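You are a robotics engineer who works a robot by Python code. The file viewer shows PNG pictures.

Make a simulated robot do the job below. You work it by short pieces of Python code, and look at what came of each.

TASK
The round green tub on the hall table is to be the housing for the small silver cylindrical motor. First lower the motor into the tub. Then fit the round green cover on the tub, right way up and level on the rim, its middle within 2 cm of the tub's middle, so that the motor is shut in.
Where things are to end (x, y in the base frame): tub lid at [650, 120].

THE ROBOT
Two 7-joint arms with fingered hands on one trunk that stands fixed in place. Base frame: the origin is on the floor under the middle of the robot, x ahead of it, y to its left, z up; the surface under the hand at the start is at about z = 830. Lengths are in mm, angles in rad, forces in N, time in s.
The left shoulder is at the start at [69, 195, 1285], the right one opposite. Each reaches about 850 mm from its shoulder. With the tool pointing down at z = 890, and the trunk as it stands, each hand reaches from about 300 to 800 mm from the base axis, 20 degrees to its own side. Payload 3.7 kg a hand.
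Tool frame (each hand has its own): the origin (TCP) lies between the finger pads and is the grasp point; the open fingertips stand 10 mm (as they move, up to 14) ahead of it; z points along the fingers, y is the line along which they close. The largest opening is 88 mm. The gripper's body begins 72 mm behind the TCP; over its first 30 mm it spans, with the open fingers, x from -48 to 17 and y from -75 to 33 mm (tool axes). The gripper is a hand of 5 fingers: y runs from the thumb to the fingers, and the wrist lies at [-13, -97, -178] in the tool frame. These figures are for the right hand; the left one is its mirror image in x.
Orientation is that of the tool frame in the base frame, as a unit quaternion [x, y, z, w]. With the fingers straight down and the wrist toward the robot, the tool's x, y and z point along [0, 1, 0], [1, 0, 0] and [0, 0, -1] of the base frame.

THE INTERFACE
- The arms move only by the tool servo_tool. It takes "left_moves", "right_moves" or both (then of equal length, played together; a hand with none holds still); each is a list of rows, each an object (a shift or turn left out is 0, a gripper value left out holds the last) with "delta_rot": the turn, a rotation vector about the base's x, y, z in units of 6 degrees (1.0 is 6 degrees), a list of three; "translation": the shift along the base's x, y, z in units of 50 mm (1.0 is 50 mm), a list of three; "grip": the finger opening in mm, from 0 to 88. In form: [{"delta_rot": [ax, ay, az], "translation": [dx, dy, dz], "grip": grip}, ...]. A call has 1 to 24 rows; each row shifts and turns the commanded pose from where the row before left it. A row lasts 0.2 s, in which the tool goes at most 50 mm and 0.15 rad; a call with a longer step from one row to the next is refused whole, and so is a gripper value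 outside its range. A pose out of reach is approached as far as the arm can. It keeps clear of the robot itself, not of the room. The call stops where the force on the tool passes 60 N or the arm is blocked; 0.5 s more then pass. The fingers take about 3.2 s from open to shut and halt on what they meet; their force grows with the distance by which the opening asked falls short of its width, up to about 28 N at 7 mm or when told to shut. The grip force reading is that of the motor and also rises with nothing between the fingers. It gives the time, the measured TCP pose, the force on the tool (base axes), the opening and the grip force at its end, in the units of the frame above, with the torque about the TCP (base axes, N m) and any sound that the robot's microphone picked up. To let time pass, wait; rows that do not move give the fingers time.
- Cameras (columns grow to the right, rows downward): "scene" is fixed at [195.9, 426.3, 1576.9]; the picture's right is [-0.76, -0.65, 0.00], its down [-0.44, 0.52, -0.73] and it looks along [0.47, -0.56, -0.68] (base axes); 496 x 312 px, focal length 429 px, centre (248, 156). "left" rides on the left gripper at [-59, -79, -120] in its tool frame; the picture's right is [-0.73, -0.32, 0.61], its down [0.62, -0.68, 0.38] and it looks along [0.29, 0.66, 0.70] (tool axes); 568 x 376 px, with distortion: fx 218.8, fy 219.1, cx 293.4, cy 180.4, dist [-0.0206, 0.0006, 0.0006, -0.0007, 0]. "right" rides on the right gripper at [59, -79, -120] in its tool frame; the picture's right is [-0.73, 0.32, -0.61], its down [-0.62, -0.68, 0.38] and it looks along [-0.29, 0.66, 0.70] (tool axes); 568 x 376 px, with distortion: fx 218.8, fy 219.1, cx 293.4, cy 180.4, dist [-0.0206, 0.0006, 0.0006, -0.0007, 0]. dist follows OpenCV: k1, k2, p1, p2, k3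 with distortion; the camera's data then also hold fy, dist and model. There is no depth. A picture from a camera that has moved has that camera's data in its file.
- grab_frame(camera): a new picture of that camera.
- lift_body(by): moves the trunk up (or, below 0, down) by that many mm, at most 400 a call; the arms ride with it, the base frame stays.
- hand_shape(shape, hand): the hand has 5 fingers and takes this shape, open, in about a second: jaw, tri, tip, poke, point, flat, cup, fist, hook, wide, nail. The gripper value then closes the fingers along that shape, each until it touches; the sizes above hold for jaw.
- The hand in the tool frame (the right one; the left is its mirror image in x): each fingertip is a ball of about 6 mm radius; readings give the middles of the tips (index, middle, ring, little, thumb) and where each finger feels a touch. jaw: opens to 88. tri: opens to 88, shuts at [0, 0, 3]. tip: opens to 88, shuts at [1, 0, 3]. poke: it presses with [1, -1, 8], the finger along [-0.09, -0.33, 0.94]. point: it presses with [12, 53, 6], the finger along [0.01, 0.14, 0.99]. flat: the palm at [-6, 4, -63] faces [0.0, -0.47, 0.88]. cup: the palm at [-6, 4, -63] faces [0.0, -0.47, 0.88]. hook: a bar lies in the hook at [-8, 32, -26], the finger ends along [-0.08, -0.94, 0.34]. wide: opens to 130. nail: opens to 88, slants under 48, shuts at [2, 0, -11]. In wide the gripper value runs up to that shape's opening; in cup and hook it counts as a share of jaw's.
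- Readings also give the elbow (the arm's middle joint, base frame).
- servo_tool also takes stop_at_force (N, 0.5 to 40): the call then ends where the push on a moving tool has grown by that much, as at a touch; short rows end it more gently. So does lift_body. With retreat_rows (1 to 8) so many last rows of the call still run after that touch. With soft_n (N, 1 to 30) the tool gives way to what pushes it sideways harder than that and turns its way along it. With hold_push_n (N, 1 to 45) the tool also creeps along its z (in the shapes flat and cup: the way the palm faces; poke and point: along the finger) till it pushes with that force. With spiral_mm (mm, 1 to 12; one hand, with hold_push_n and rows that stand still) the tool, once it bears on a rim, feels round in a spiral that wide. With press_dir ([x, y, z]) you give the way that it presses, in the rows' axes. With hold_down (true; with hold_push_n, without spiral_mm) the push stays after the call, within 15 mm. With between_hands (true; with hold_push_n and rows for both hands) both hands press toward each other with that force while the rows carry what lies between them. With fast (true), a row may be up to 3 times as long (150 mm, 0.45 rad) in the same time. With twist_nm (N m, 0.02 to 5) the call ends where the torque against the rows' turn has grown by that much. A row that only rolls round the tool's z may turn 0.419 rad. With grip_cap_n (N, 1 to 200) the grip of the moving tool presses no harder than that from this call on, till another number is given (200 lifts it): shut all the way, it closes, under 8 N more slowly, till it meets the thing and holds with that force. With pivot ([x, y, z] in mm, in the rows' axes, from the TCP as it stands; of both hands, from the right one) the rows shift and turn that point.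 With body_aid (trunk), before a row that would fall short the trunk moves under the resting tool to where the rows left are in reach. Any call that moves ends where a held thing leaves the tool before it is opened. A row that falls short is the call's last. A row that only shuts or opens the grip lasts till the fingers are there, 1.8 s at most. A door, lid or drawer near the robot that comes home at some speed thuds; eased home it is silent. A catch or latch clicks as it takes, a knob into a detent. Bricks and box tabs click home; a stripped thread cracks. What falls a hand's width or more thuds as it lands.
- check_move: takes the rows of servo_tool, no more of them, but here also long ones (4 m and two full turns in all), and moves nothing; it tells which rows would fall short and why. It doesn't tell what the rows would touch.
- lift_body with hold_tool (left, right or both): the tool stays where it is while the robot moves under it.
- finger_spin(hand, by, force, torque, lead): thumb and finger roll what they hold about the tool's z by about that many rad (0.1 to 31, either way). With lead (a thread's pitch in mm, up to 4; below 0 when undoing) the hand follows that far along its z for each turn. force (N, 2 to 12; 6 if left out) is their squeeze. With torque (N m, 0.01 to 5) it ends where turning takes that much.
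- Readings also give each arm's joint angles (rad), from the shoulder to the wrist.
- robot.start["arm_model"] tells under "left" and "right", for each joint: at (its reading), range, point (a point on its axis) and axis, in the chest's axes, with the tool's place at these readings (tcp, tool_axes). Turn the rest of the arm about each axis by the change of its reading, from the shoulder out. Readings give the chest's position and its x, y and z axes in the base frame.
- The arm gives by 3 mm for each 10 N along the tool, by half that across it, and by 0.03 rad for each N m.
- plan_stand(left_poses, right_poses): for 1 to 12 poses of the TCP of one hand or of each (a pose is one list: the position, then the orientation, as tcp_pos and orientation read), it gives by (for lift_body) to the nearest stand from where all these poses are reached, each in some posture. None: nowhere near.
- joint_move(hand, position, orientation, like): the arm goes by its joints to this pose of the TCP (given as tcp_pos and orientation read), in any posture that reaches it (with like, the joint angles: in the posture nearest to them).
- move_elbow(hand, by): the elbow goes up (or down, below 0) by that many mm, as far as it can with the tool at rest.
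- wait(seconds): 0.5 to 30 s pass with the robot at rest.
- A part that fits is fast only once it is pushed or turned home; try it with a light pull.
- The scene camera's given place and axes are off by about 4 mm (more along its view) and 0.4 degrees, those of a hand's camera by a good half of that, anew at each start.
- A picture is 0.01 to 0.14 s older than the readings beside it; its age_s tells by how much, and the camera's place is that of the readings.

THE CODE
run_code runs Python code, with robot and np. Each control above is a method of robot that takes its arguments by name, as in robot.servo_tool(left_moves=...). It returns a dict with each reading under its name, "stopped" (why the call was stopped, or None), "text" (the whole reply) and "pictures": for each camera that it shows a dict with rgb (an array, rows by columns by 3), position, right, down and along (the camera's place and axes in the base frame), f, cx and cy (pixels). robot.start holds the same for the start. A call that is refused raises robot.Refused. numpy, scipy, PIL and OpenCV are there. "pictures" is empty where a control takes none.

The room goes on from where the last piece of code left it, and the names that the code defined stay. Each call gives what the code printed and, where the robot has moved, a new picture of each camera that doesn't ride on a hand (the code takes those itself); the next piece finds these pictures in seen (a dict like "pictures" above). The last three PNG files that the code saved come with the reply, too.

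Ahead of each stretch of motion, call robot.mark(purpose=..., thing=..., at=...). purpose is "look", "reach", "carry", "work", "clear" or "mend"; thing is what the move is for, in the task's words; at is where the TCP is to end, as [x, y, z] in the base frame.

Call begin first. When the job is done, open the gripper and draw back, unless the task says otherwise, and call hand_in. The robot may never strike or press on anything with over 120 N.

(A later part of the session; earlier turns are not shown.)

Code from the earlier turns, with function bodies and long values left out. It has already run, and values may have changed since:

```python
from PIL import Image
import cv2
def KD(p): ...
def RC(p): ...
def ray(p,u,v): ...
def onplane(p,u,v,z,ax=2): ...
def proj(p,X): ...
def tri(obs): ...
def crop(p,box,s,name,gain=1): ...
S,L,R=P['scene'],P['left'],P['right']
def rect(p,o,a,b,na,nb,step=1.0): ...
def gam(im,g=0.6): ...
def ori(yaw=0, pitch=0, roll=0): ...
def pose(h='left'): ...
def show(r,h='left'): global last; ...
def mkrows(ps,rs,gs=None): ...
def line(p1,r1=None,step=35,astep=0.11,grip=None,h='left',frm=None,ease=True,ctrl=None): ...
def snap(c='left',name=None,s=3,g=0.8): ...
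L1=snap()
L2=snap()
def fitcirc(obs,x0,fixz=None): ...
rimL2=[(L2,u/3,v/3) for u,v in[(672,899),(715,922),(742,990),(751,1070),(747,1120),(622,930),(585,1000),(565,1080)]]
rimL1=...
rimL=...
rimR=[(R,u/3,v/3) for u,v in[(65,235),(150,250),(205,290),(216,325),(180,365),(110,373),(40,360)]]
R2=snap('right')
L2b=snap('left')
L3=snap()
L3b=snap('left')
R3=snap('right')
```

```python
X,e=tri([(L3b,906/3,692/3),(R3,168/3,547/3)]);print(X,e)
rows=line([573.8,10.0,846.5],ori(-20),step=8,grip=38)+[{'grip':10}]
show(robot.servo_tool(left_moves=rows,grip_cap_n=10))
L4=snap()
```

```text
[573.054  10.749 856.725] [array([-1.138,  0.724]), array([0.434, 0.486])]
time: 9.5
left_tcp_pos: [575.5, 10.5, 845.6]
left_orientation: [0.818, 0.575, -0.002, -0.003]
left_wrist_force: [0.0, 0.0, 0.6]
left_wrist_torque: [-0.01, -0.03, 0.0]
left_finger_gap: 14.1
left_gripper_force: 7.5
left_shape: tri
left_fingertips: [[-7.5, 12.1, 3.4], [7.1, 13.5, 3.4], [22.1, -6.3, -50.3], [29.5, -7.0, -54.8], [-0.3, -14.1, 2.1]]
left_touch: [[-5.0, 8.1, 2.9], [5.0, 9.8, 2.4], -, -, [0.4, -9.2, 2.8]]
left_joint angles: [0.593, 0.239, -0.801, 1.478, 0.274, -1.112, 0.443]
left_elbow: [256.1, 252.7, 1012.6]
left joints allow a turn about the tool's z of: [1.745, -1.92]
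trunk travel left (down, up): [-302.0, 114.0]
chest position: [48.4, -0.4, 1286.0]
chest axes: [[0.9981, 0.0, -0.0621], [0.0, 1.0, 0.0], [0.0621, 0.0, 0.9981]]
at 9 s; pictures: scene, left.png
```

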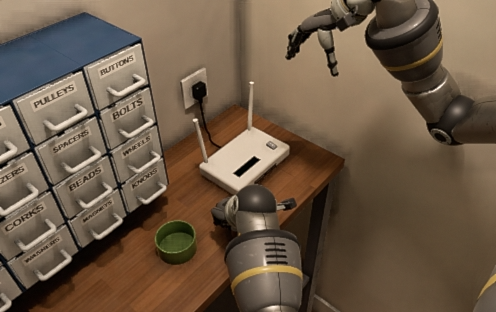

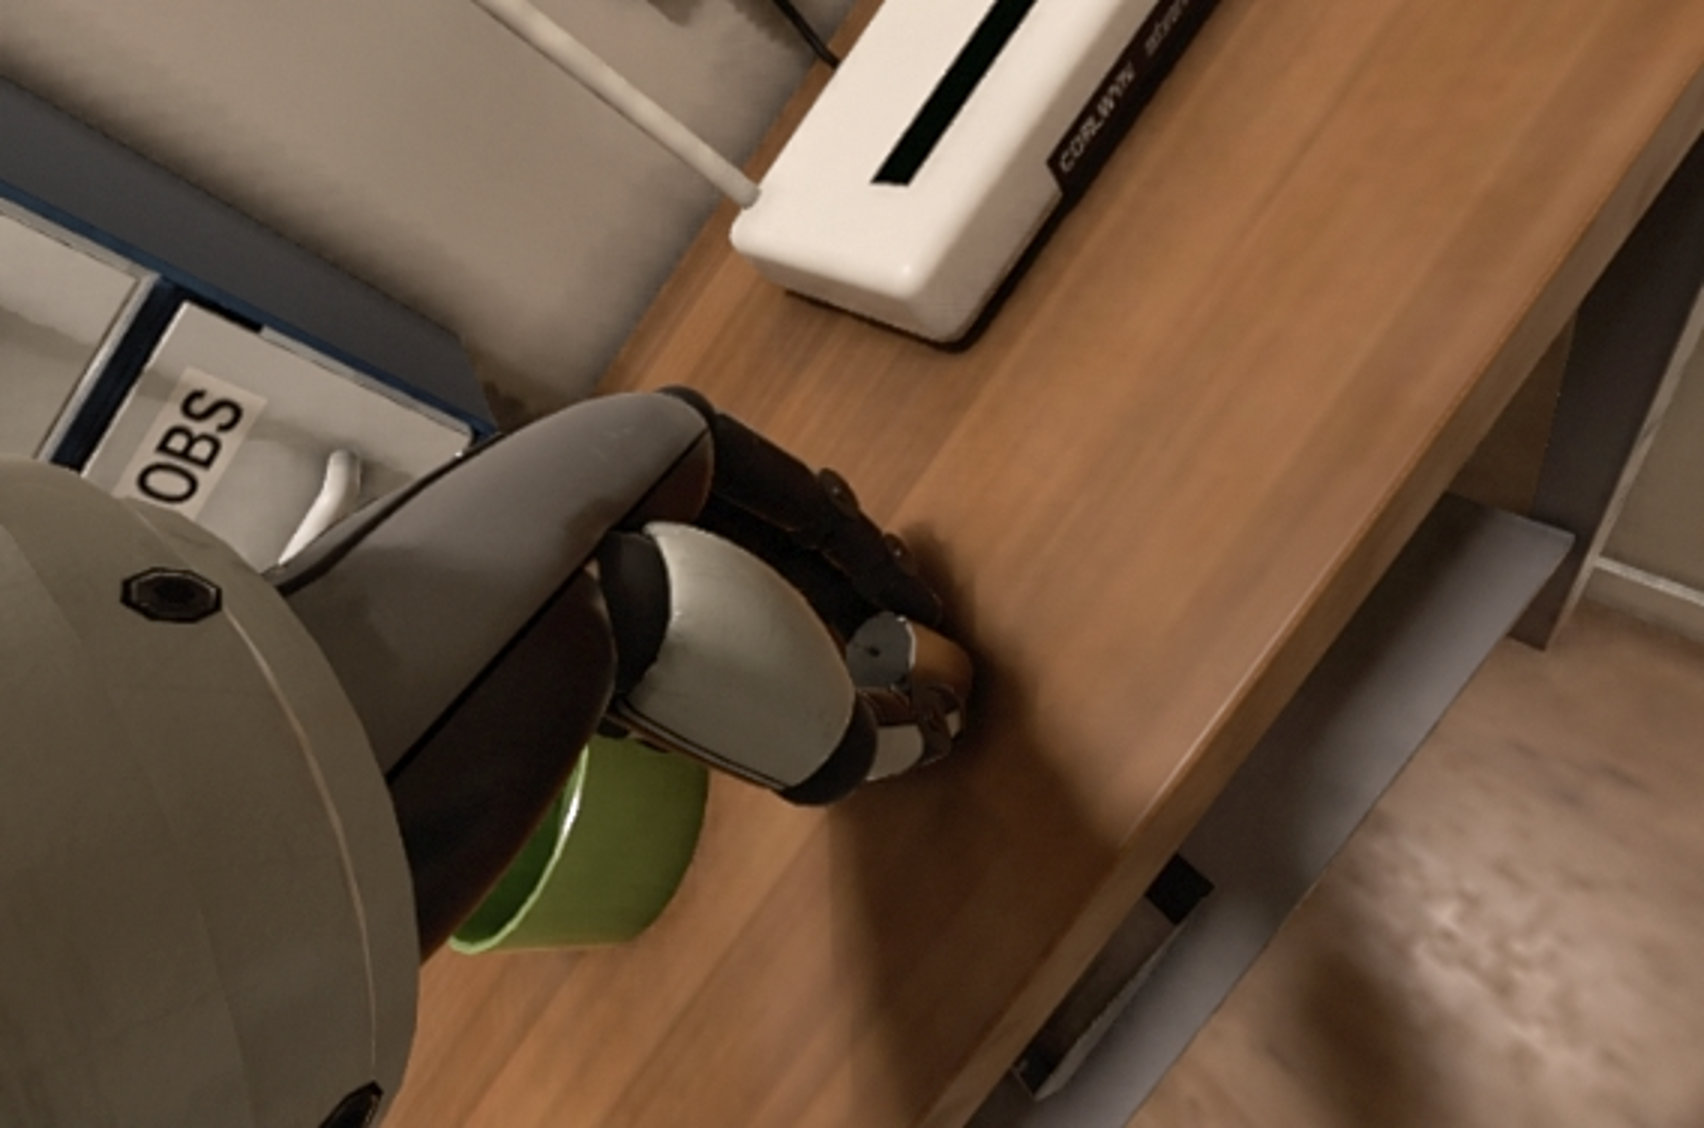

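```python
robot.mark(purpose='carry',thing='motor',at=[641,114,850])
show(robot.servo_tool(left_moves=line([641,114,900],ori(8),step=28,ctrl=[[575,10,915],[625,90,925]])))
L5=snap();R5=snap('right')
```

```text
time: 11.6
left_tcp_pos: [640.0, 114.7, 901.3]
left_orientation: [0.657, 0.754, 0.0, 0.0]
left_wrist_force: [-0.6, 0.2, -0.9]
left_wrist_torque: [-0.02, -0.02, 0.01]
left_finger_gap: 14.5
left_gripper_force: 7.1
left_shape: tri
left_fingertips: [[-7.5, 10.7, 2.6], [7.1, 13.5, 3.4], [20.9, -4.6, -54.7], [31.3, -4.7, -58.9], [-0.3, -14.1, 2.1]]
left_touch: [[-4.4, 7.9, 3.5], [5.1, 9.0, 3.2], -, -, [-0.2, -9.9, 2.2]]
left_joint angles: [0.674, 0.253, -0.611, 1.431, 0.126, -1.309, 0.7]
left_elbow: [278.6, 263.3, 1030.4]
left joints allow a turn about the tool's z of: [1.92, -1.571]
trunk travel left (down, up): [-302.0, 114.0]
chest position: [48.4, -0.2, 1286.0]
chest axes: [[0.9981, 0.0, -0.0621], [0.0, 1.0, -0.0001], [0.0621, 0.0001, 0.9981]]
at 12 s; pictures: scene, left.png, right.png
```

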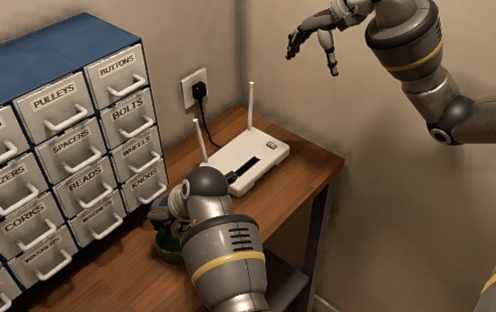

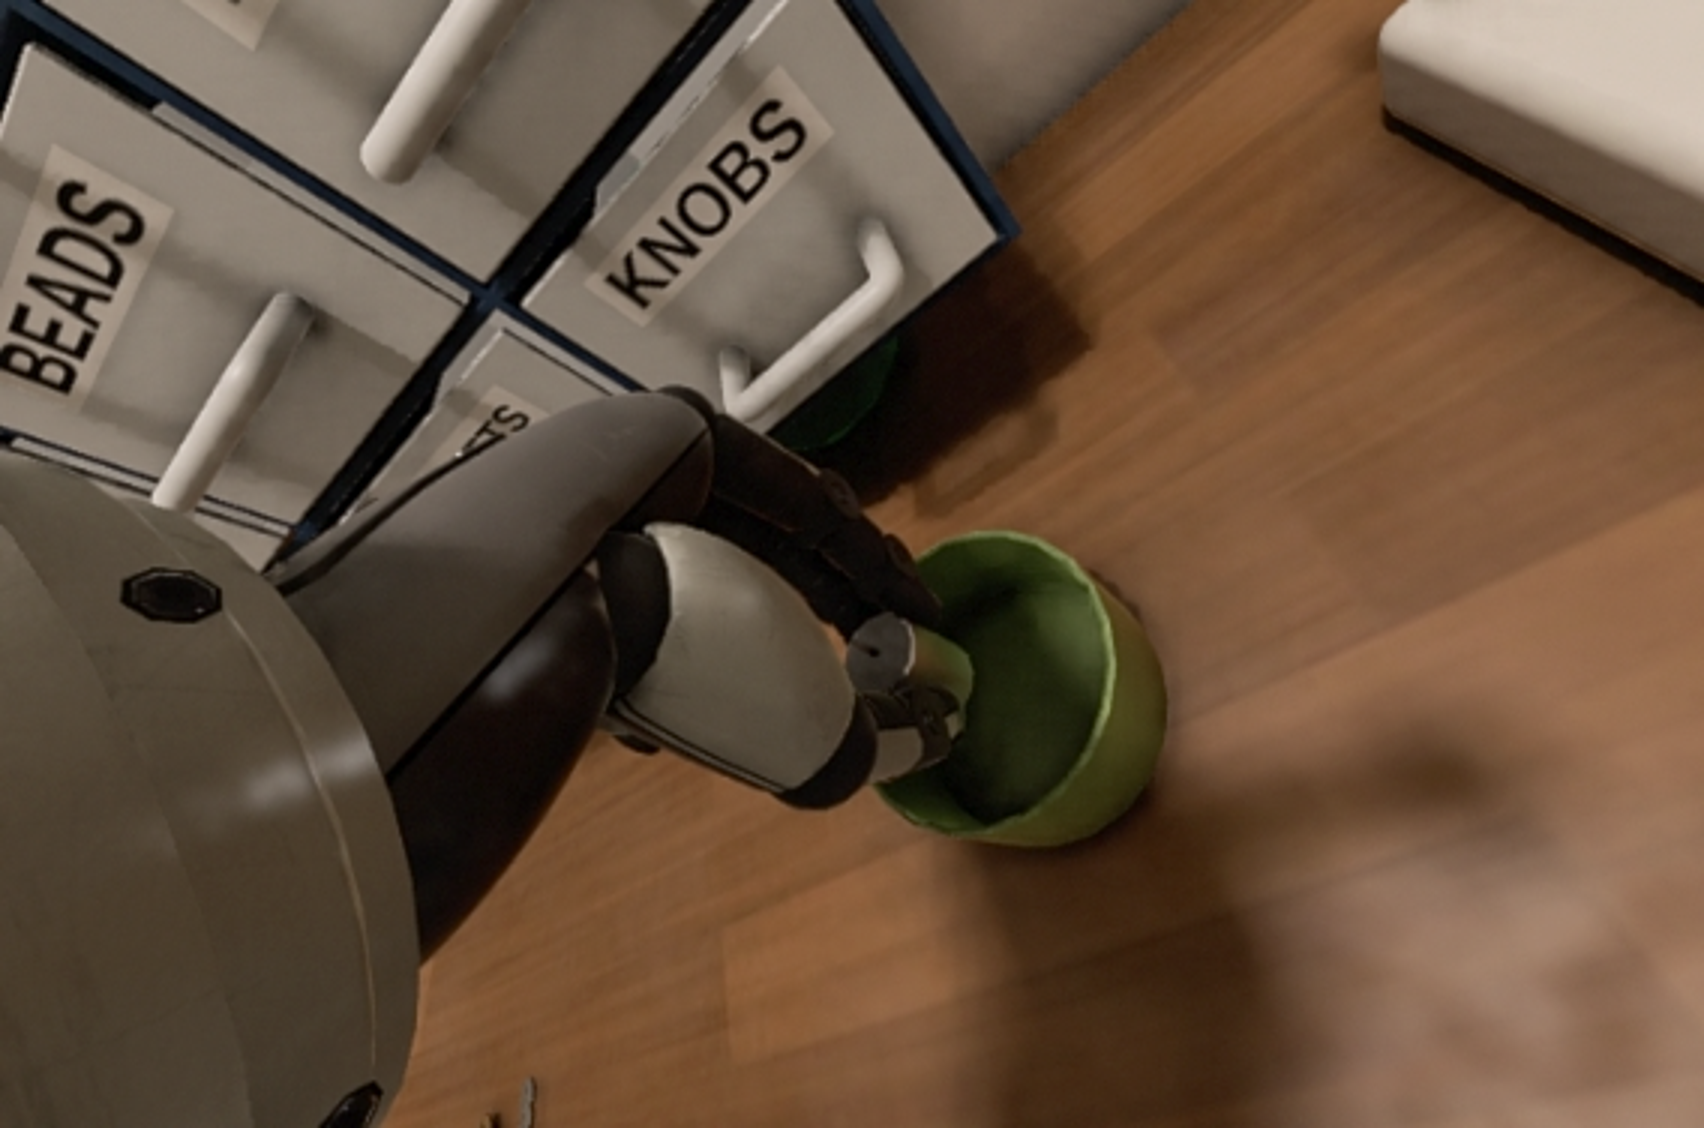

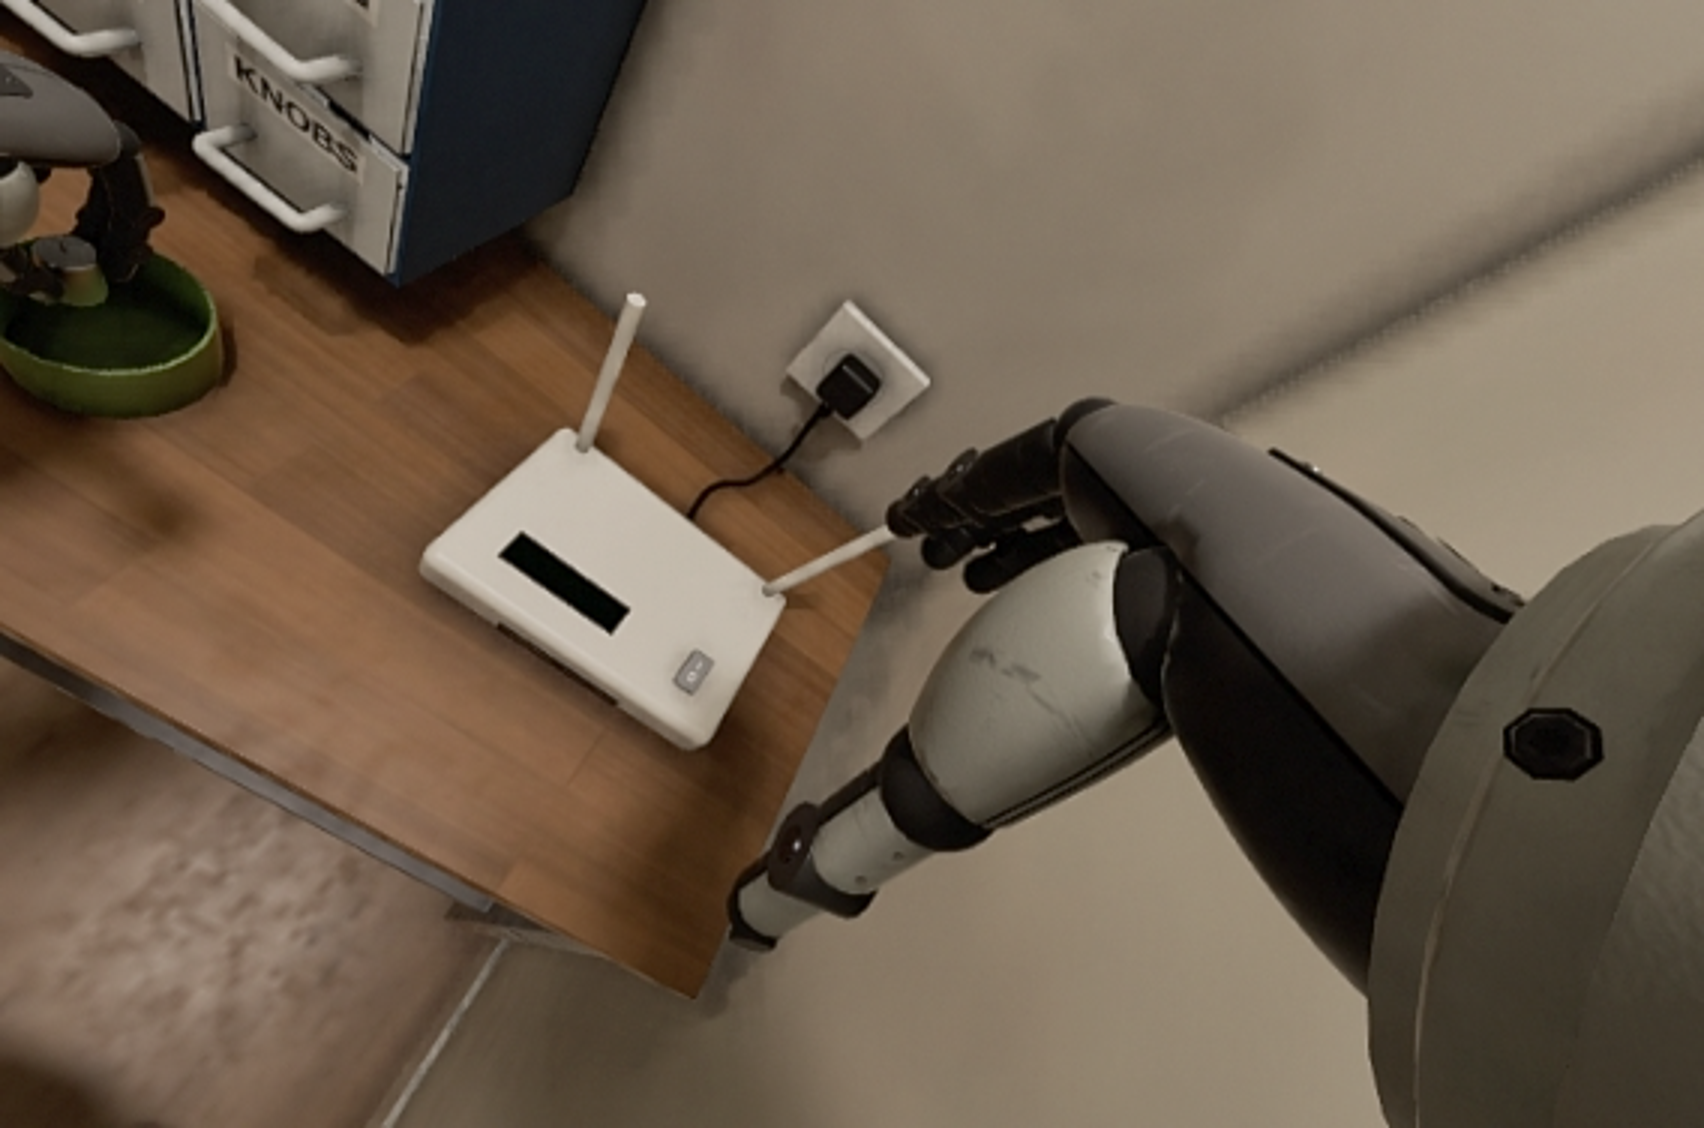

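```python
rimL5=[(L5,u/3,v/3) for u,v in[(930,553),(985,534),(1040,545),(1090,590),(1112,660),(1100,730),(1060,790),(1005,823),(950,832),(900,812)]]
print(fitcirc(rimL5+rimL2+rimL1+rimL,[646,114,872,42]))
print(fitcirc(rimL5,[646,114,872,42],872))
print(fitcirc(rimL5+rimR,[646,114,872,42]))
p,r=pose()
def tool(X):
    p,r=pose();return r.inv().apply(np.array(X)-p)
def ontool(pic,u,v,val,ax=0):
    p,r=pose();o=tool(pic['position']);d=r.inv().apply(ray(pic,u,v));return o+d*(val-o[ax])/d[ax]
for n,u,v in[('pip',160,218),('dip',143,265),('mcp',133,135)]:print(n,ontool(R5,u/3,v/3,-10))
for n,u,v in[('pip',845,485),('dip',903,548),('mcp',700,392)]:print(n,ontool(L5,u/3,v/3,-12))
for n,u,v in[('thumb ip',935,760),('thumb mcp',825,808)]:print(n,ontool(L5,u/3,v/3,3))
print('motor top',tool(tri([(L5,882/3,652/3),(R5,63/3,252/3)])[0]))
print('cab corner',tri([(L5,1018/3,235/3),(L1,1227/3,59/3),(L,1355/3,210/3),(R,399/3,286/3)]))
print('handle corner',tri([(L5,890/3,275/3),(L1,1190/3,58/3),(R,305/3,222/3)]))
```

```text
(array([642.451, 113.079, 874.169,  39.268]), array([ 1.677,  2.16 ,  1.514,  0.957,  0.436, -0.511, -1.575, -2.549, -2.071, -1.797,  0.805,  0.259, -1.471, -1.486, -1.511,  0.181, -0.046,
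        1.679, -0.294,  1.836,  1.815,  1.231,  0.541,  0.977,  0.543, -1.192, -1.897, -2.972, -0.595,  0.559,  0.624,  1.212,  1.739,  1.081,
        0.847, -0.132, -0.813, -1.76 ]))
(array([645.398, 113.066, 863.739,  39.742]), array([-0.12 ,  0.178, -0.226, -0.08 ,  0.316,  0.212, -0.099, -0.567,  0.123,  0.262]))
(array([645.133, 113.019, 872.463,  39.74 ]), array([-0.205,  0.163, -0.195, -0.039,  0.33 ,  0.18 , -0.193, -0.725, -0.095, -0.001,  0.78 ,  0.043, -0.825, -0.104,  1.061, -0.486,  0.311]))
pip [-10.     33.548 -17.532]
dip [-10.     20.326   5.021]
mcp [-10.     29.416 -67.367]
pip [-12.     45.021 -12.624]
dip [-12.     30.76    4.619]
mcp [-12.     41.857 -60.276]
thumb ip [  3.    -22.546   3.664]
thumb mcp [  3.    -37.889 -38.106]
motor top [ -7.189  -8.783 -21.224]
cab corner (array([736.867,  40.186, 902.638]), [array([0.401, 1.04 ]), array([-0.584, -0.342]), array([-0.569, -0.845]), array([-0.685,  0.912])])
handle corner (array([710.14 ,  70.028, 936.179]), [array([-0.779,  1.486]), array([-0.7 , -1.12]), array([0.305, 1.006])])
at 12 s; pictures: none, as the robot has not moved
```

```python
def toolrect(pic,p,r,x,name=None,y0=-110,y1=110,z0=-130,z1=40,st=0.25,g=0.55):
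    o=p+r.apply([x,y0,z0])
    im=gam(rect(pic,o,r.apply([0,1,0]),r.apply([0,0,1]),int((y1-y0)/st),int((z1-z0)/st),st),g).copy()
    for y in range(y0-y0%20,y1,20):
        c=int((y-y0)/st);cv2.line(im,(c,0),(c,im.shape[0]),(0,255,255) if y==0 else (0,140,200),1);cv2.putText(im,str(y),(c+2,12),0,0.4,(255,255,0))
    for z in range(z0-z0%20,z1,20):
        c=int((z-z0)/st);cv2.line(im,(0,c),(im.shape[1],c),(0,255,255) if z==0 else (0,140,200),1);cv2.putText(im,str(z),(2,c-2),0,0.4,(255,255,0))
    if name:Image.fromarray(im).save(name)
    return im
a=toolrect(R3,np.array([585.6,8,847.1]),ori(-20),0)
b=toolrect(R2,np.array([642.4,-16,888.7]),ori(-20),0)
c=toolrect(R5,*pose(),0)
d=toolrect(S,*pose('right'),0)
Image.fromarray(np.vstack([np.hstack([a,b]),np.hstack([c,d])])).save('a.png')
crop(seen['scene'],(135,155,255,275),9,'b.png',gain=1.8)
```

```text
at 12 s; pictures: a.png, b.png
```

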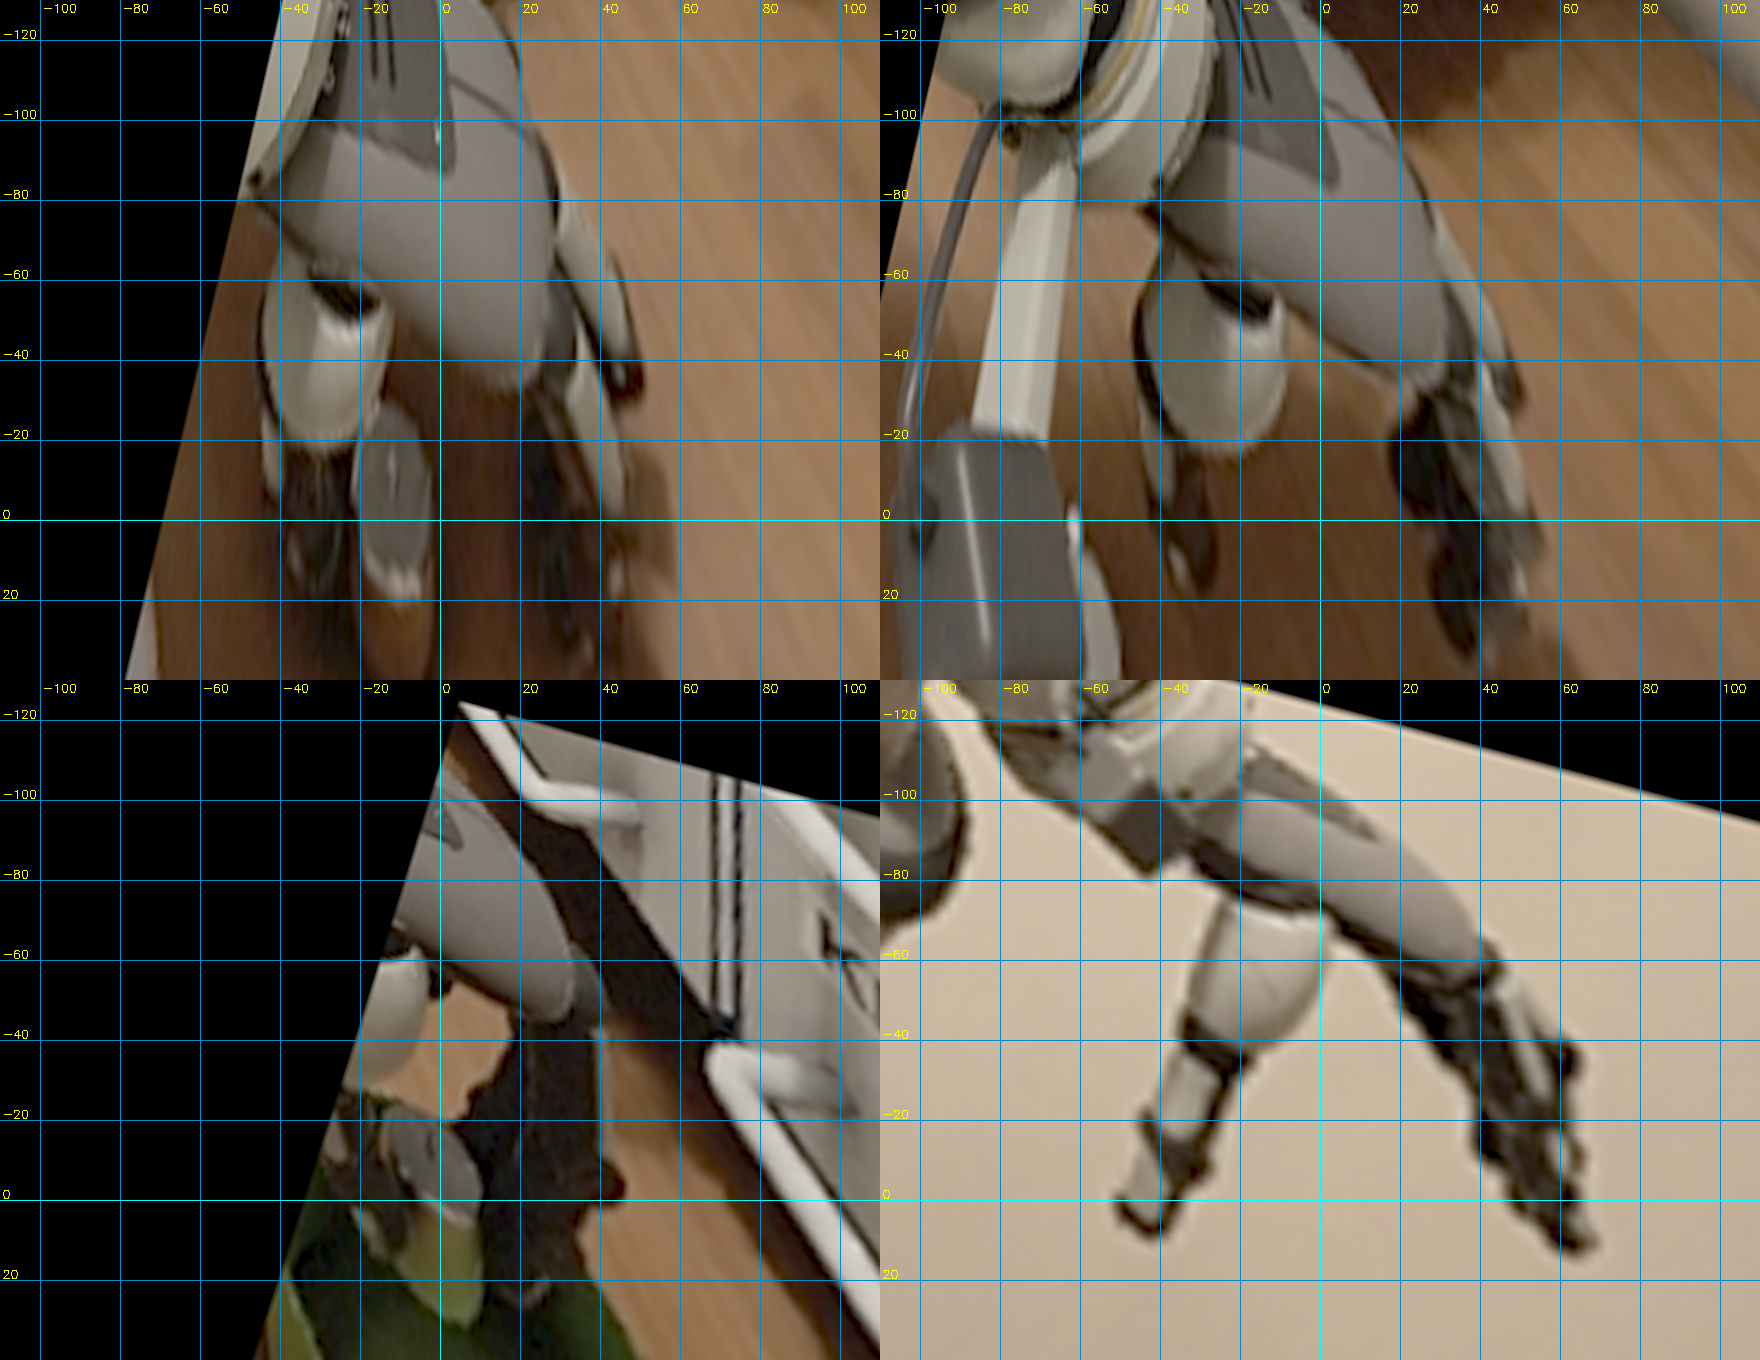

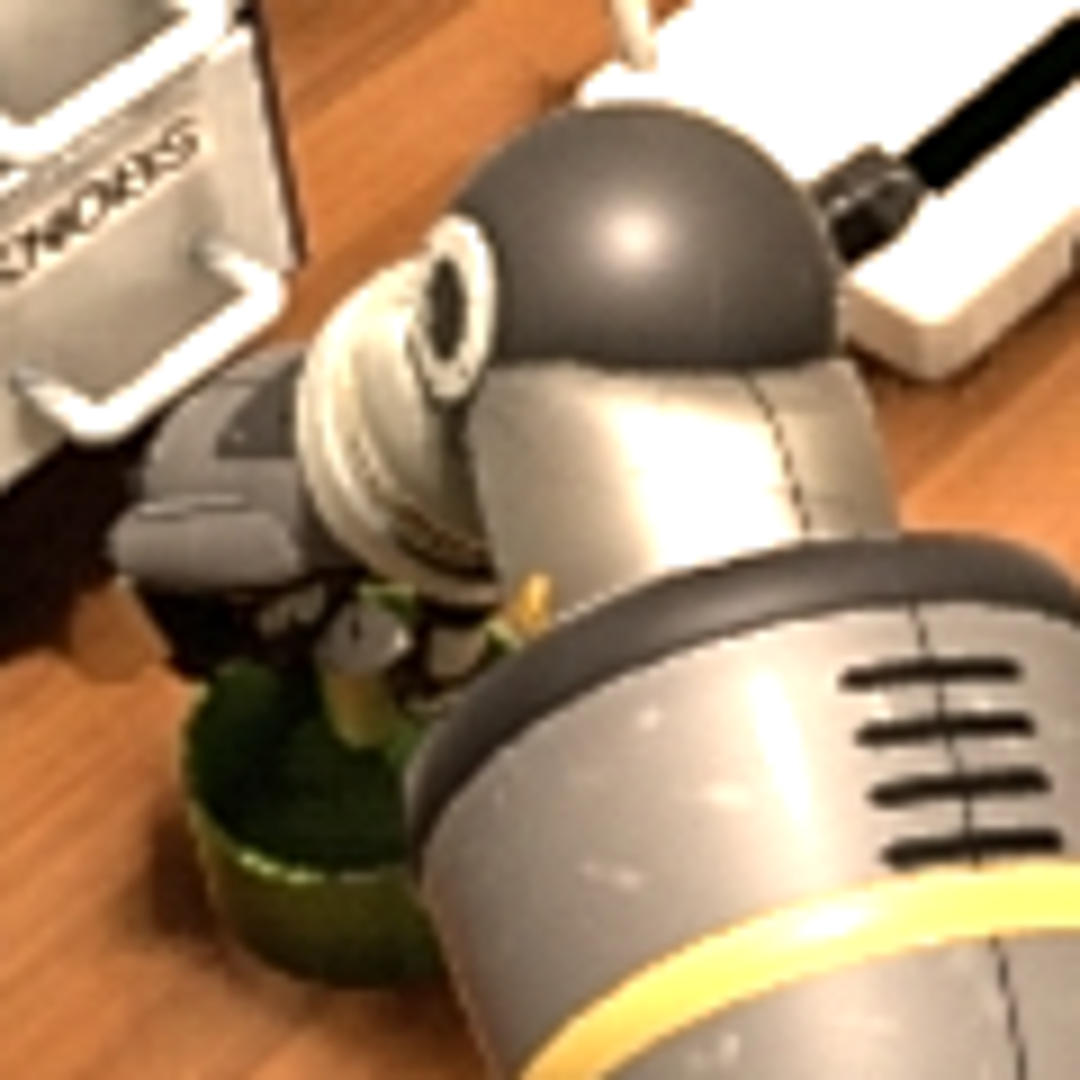

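```python
rows=line([640.3,112.4,866],ori(8),step=12,ease=False)+[{'translation':[0,0,-3/50]}]*7
show(robot.servo_tool(left_moves=rows,stop_at_force=2.5))
L6=snap();R6=snap('right')
```

```text
time: 14.8
left_tcp_pos: [641.3, 111.9, 851.2]
left_orientation: [0.658, 0.753, 0.0, 0.0]
left_wrist_force: [0.0, 0.0, 0.5]
left_wrist_torque: [0.01, 0.03, 0.03]
left_finger_gap: 14.1
left_gripper_force: 8.3
left_shape: tri
left_fingertips: [[-7.5, 10.7, 2.6], [8.3, 11.4, 3.3], [20.9, -4.6, -54.7], [31.3, -4.7, -58.9], [-0.3, -14.1, 2.1]]
left_touch: [[-4.8, 8.5, 2.9], [5.9, 9.3, 2.7], -, -, [0.0, -8.9, 1.8]]
left_joint angles: [0.641, 0.223, -0.627, 1.3, 0.082, -1.168, 0.717]
left_elbow: [265.2, 251.3, 1021.4]
left joints allow a turn about the tool's z of: [1.745, -1.396]
trunk travel left (down, up): [-302.0, 113.0]
chest position: [48.3, -0.4, 1285.9]
chest axes: [[0.9981, 0.0, -0.062], [0.0, 1.0, 0.0], [0.062, 0.0, 0.9981]]
stopped in row 10 (left hand): the force on the tool changed by as much as was asked; the commanded pose now lies on the row's line, as far along as the tool got
at 15 s; pictures: scene, left.png, right.png
```

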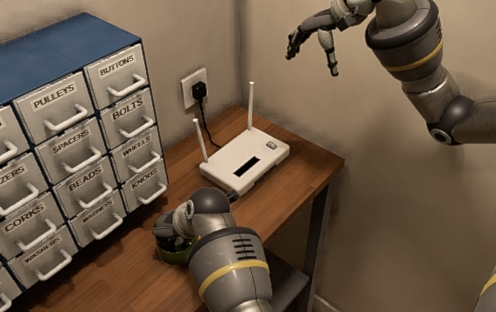

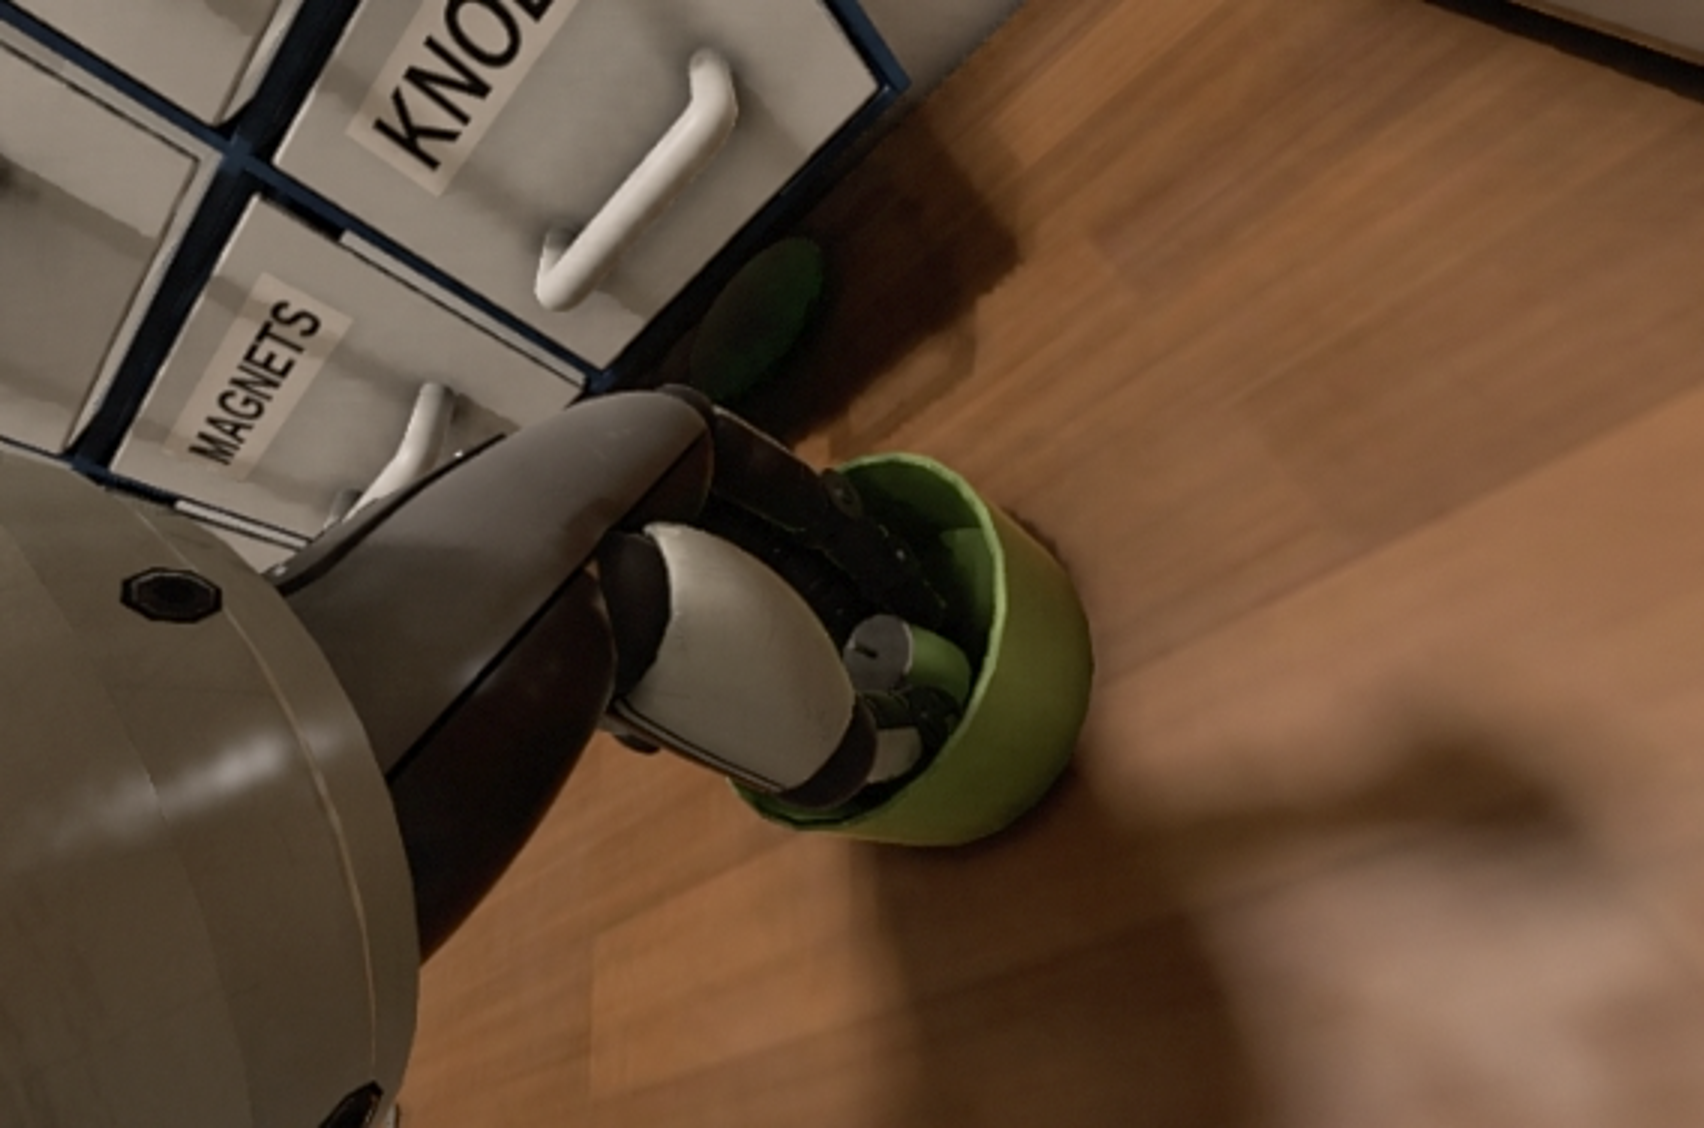

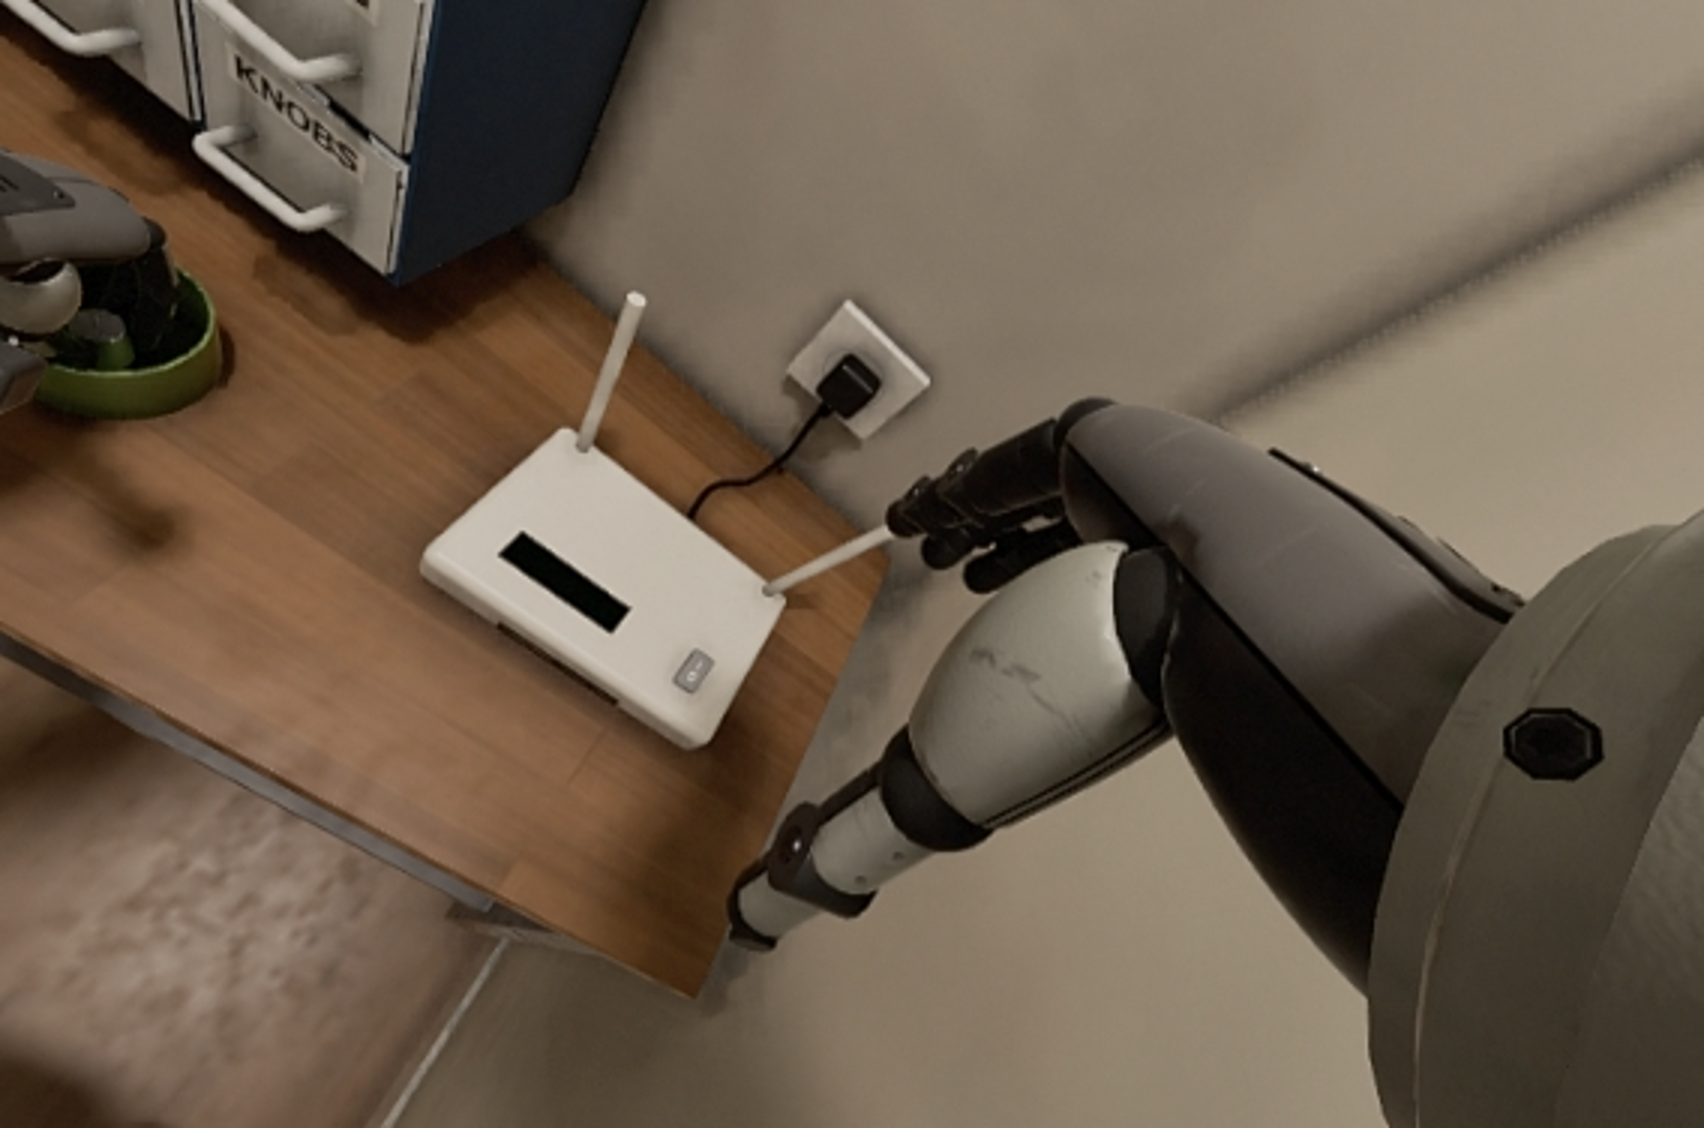

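```python
def avg(c,n=8):
    ps=[robot.grab_frame(camera=c)['pictures'][c] for _ in range(n)]
    p=dict(ps[-1]);p['rgb']=np.mean([np.array(q['rgb'],float) for q in ps],0);return p
L6=avg('left',12)
crop(L6,(205,55,305,150),12,'a.png',gain=5)
q=dict(L6);q['rgb']=np.clip(L6['rgb']*5,0,255)
Image.fromarray(rect(q,[920,240,835],[0,-1,0],[-1,0,0],800,720,0.25)).save('b.png')
crop(L5,(240,90,320,165),12,'c.png',gain=4)
```

```text
at 15 s; pictures: a.png, b.png, c.png
```

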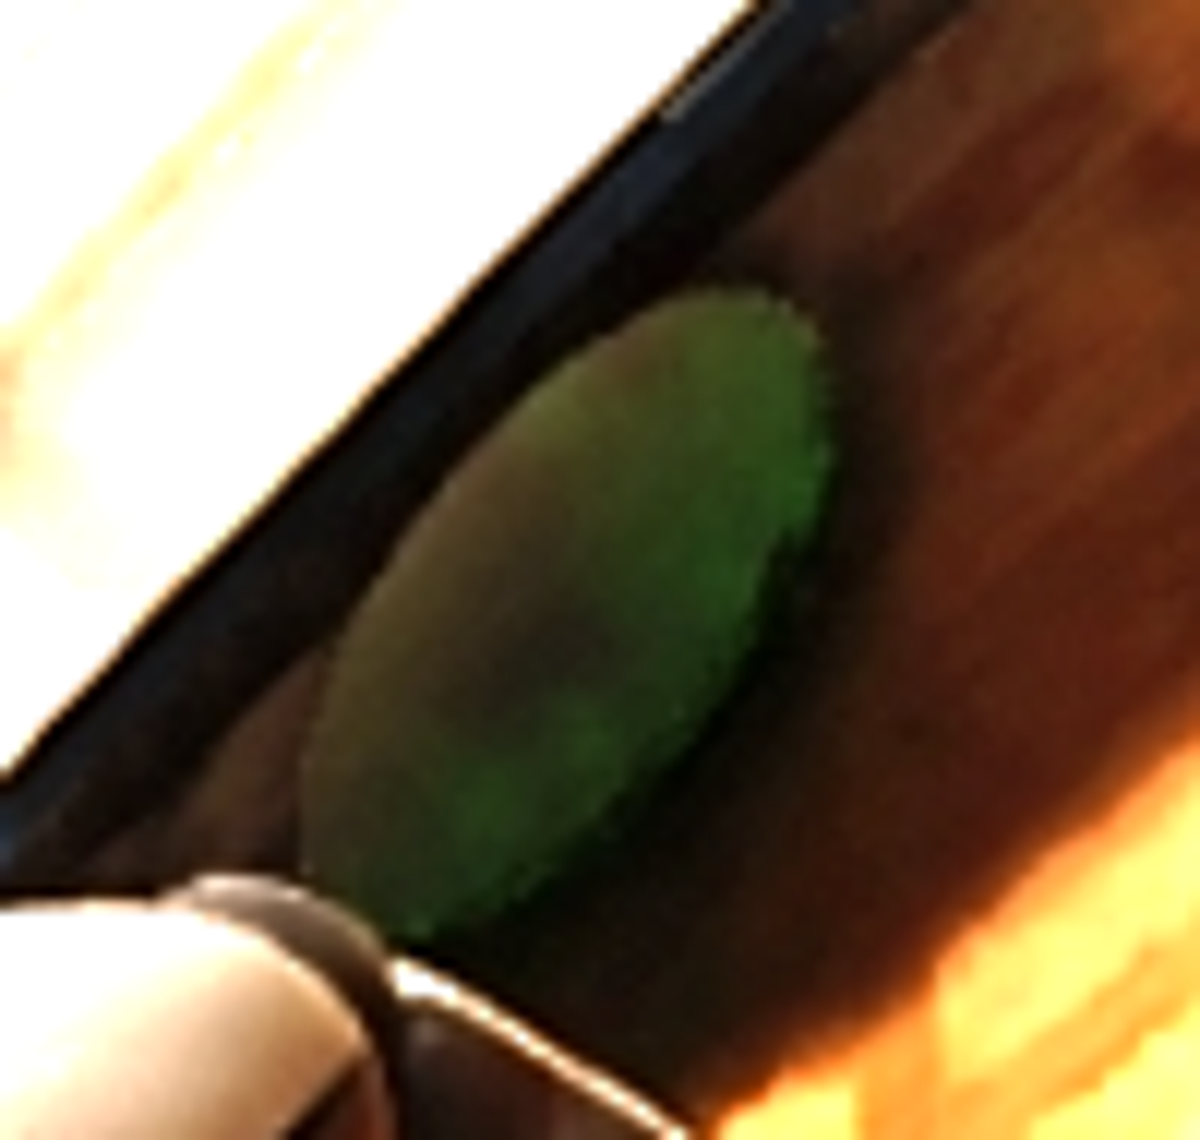

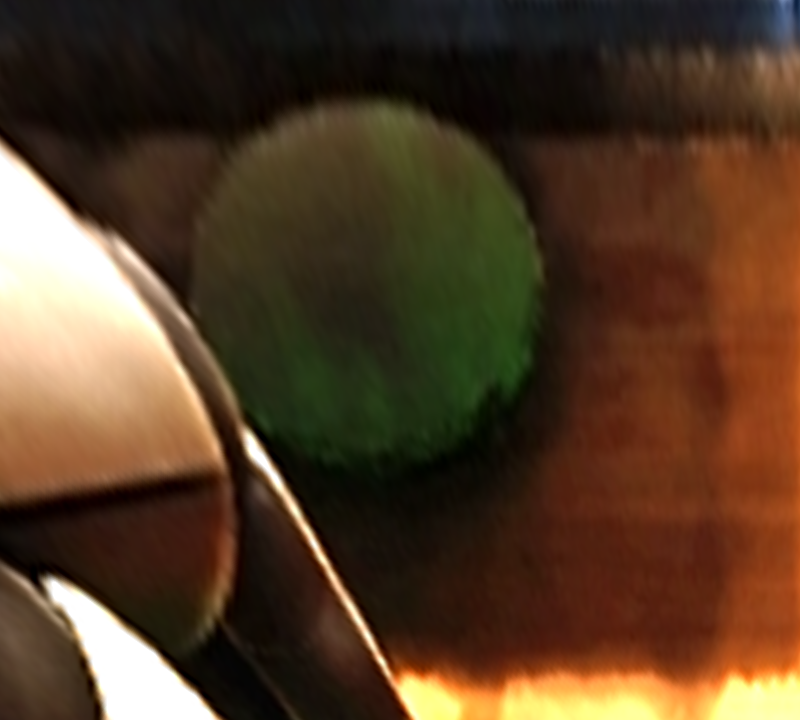

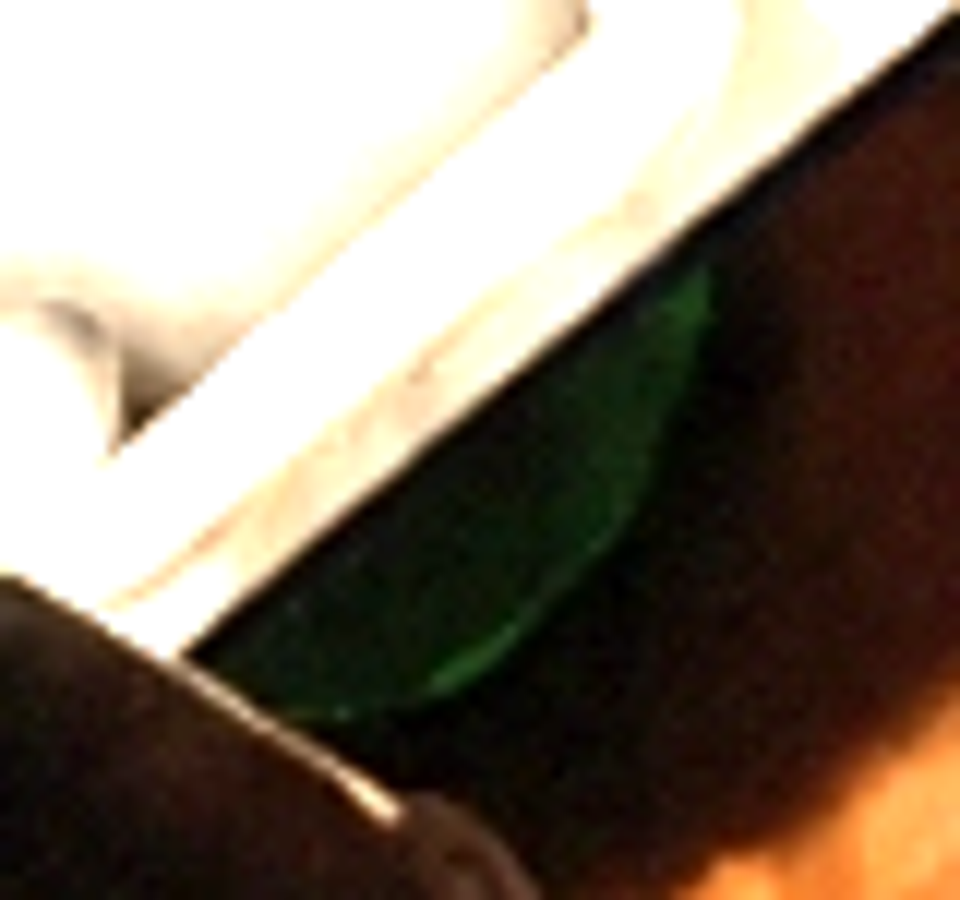

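```python
c6=[(L6,205+u/12,55+v/12) for u,v in[(730,287),(800,320),(830,420),(810,520),(750,640),(660,760),(540,875),(430,935),(305,820),(335,660),(420,520),(540,385),(640,315)]]
c5=[(L5,240+u/12,90+v/12) for u,v in[(712,290),(680,420),(620,535),(520,640),(440,695),(340,718)]]
c1=[(L1,300+u/12,50+v/12) for u,v in[(660,300),(635,410),(535,540),(480,585),(380,635),(300,648)]]
print(fitcirc(c6+c5+c1,[838,143,840,42]))
for z in(836,840,844,848):print(z,fitcirc(c6,[838,143,840,42],z)[0],fitcirc(c5,[838,143,840,42],z)[0],fitcirc(c1,[838,143,840,42],z)[0])
rimL6=[(L6,u/3,v/3) for u,v in[(860,463),(905,457),(950,478),(985,520),(1001,590),(990,660),(955,735),(900,795),(830,826),(770,818)]]
print(fitcirc(rimL6+rimL5,[646,114,872,42]));print(fitcirc(rimL6+rimR,[646,114,872,42]))
print('cab corner',tri([(L6,910/3,84/3),(L5,1018/3,235/3),(L1,1227/3,59/3),(R,399/3,286/3)]))
print('plank corner',tri([(L6,595/3,940/3),(L5,722/3,932/3),(L,1218/3,576/3)]))
crop(L6,(205,55,305,150),12,'a.png',gain=12)
```

```text
(array([835.828, 144.542, 841.209,  43.077]), array([ 0.335, -0.708, -0.116,  0.238, -0.516, -1.568, -1.697, -1.582, -3.047,  0.457,  0.195,  0.813,  0.636, -0.83 , -0.646,  0.311, -0.233,
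       -0.453, -2.259, -0.361,  1.429,  2.626,  3.035,  2.529,  1.411]))
836 [ 847.518  147.74  2035.802   44.15 ] [839.914 145.671 840.     40.425] [838.278 144.522 840.     41.877]
840 [839.282 144.628 837.925  42.838] [834.063 143.512 840.     39.551] [832.786 145.471 839.428  41.259]
844 [831.047 141.515 840.     41.526] [828.211 141.352 876.585  38.677] [827.295 146.42  839.855  40.64 ]
848 [ 822.812  138.402 2035.735   40.214] [ 822.36   139.193 -355.602   37.803] [ 821.803  147.37  2035.611   40.022]
(array([645.263, 113.08 , 872.15 ,  39.865]), array([-0.173,  0.415, -0.164,  0.188,  0.387,  0.054, -0.115, -0.002,  0.234,  0.683, -0.22 ,  0.107, -0.289, -0.159,  0.204,  0.062, -0.29 ,
       -0.792, -0.128, -0.001]))
(array([644.713, 112.882, 872.937,  39.88 ]), array([-0.389,  0.304, -0.179,  0.214,  0.405,  0.031, -0.222, -0.229, -0.145,  0.161,  0.534,  0.001, -0.739, -0.019,  1.018, -0.698, -0.05 ]))
cab corner (array([737.534,  39.701, 903.153]), [array([-0.692,  1.702]), array([ 0.322, -0.164]), array([-0.728, -1.086]), array([-0.087,  0.752])])
plank corner (array([618.899, 252.377, 836.572]), [array([-0.324,  1.097]), array([0.687, 0.127]), array([-0.502, -0.408])])
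at 15 s; pictures: a.png
```

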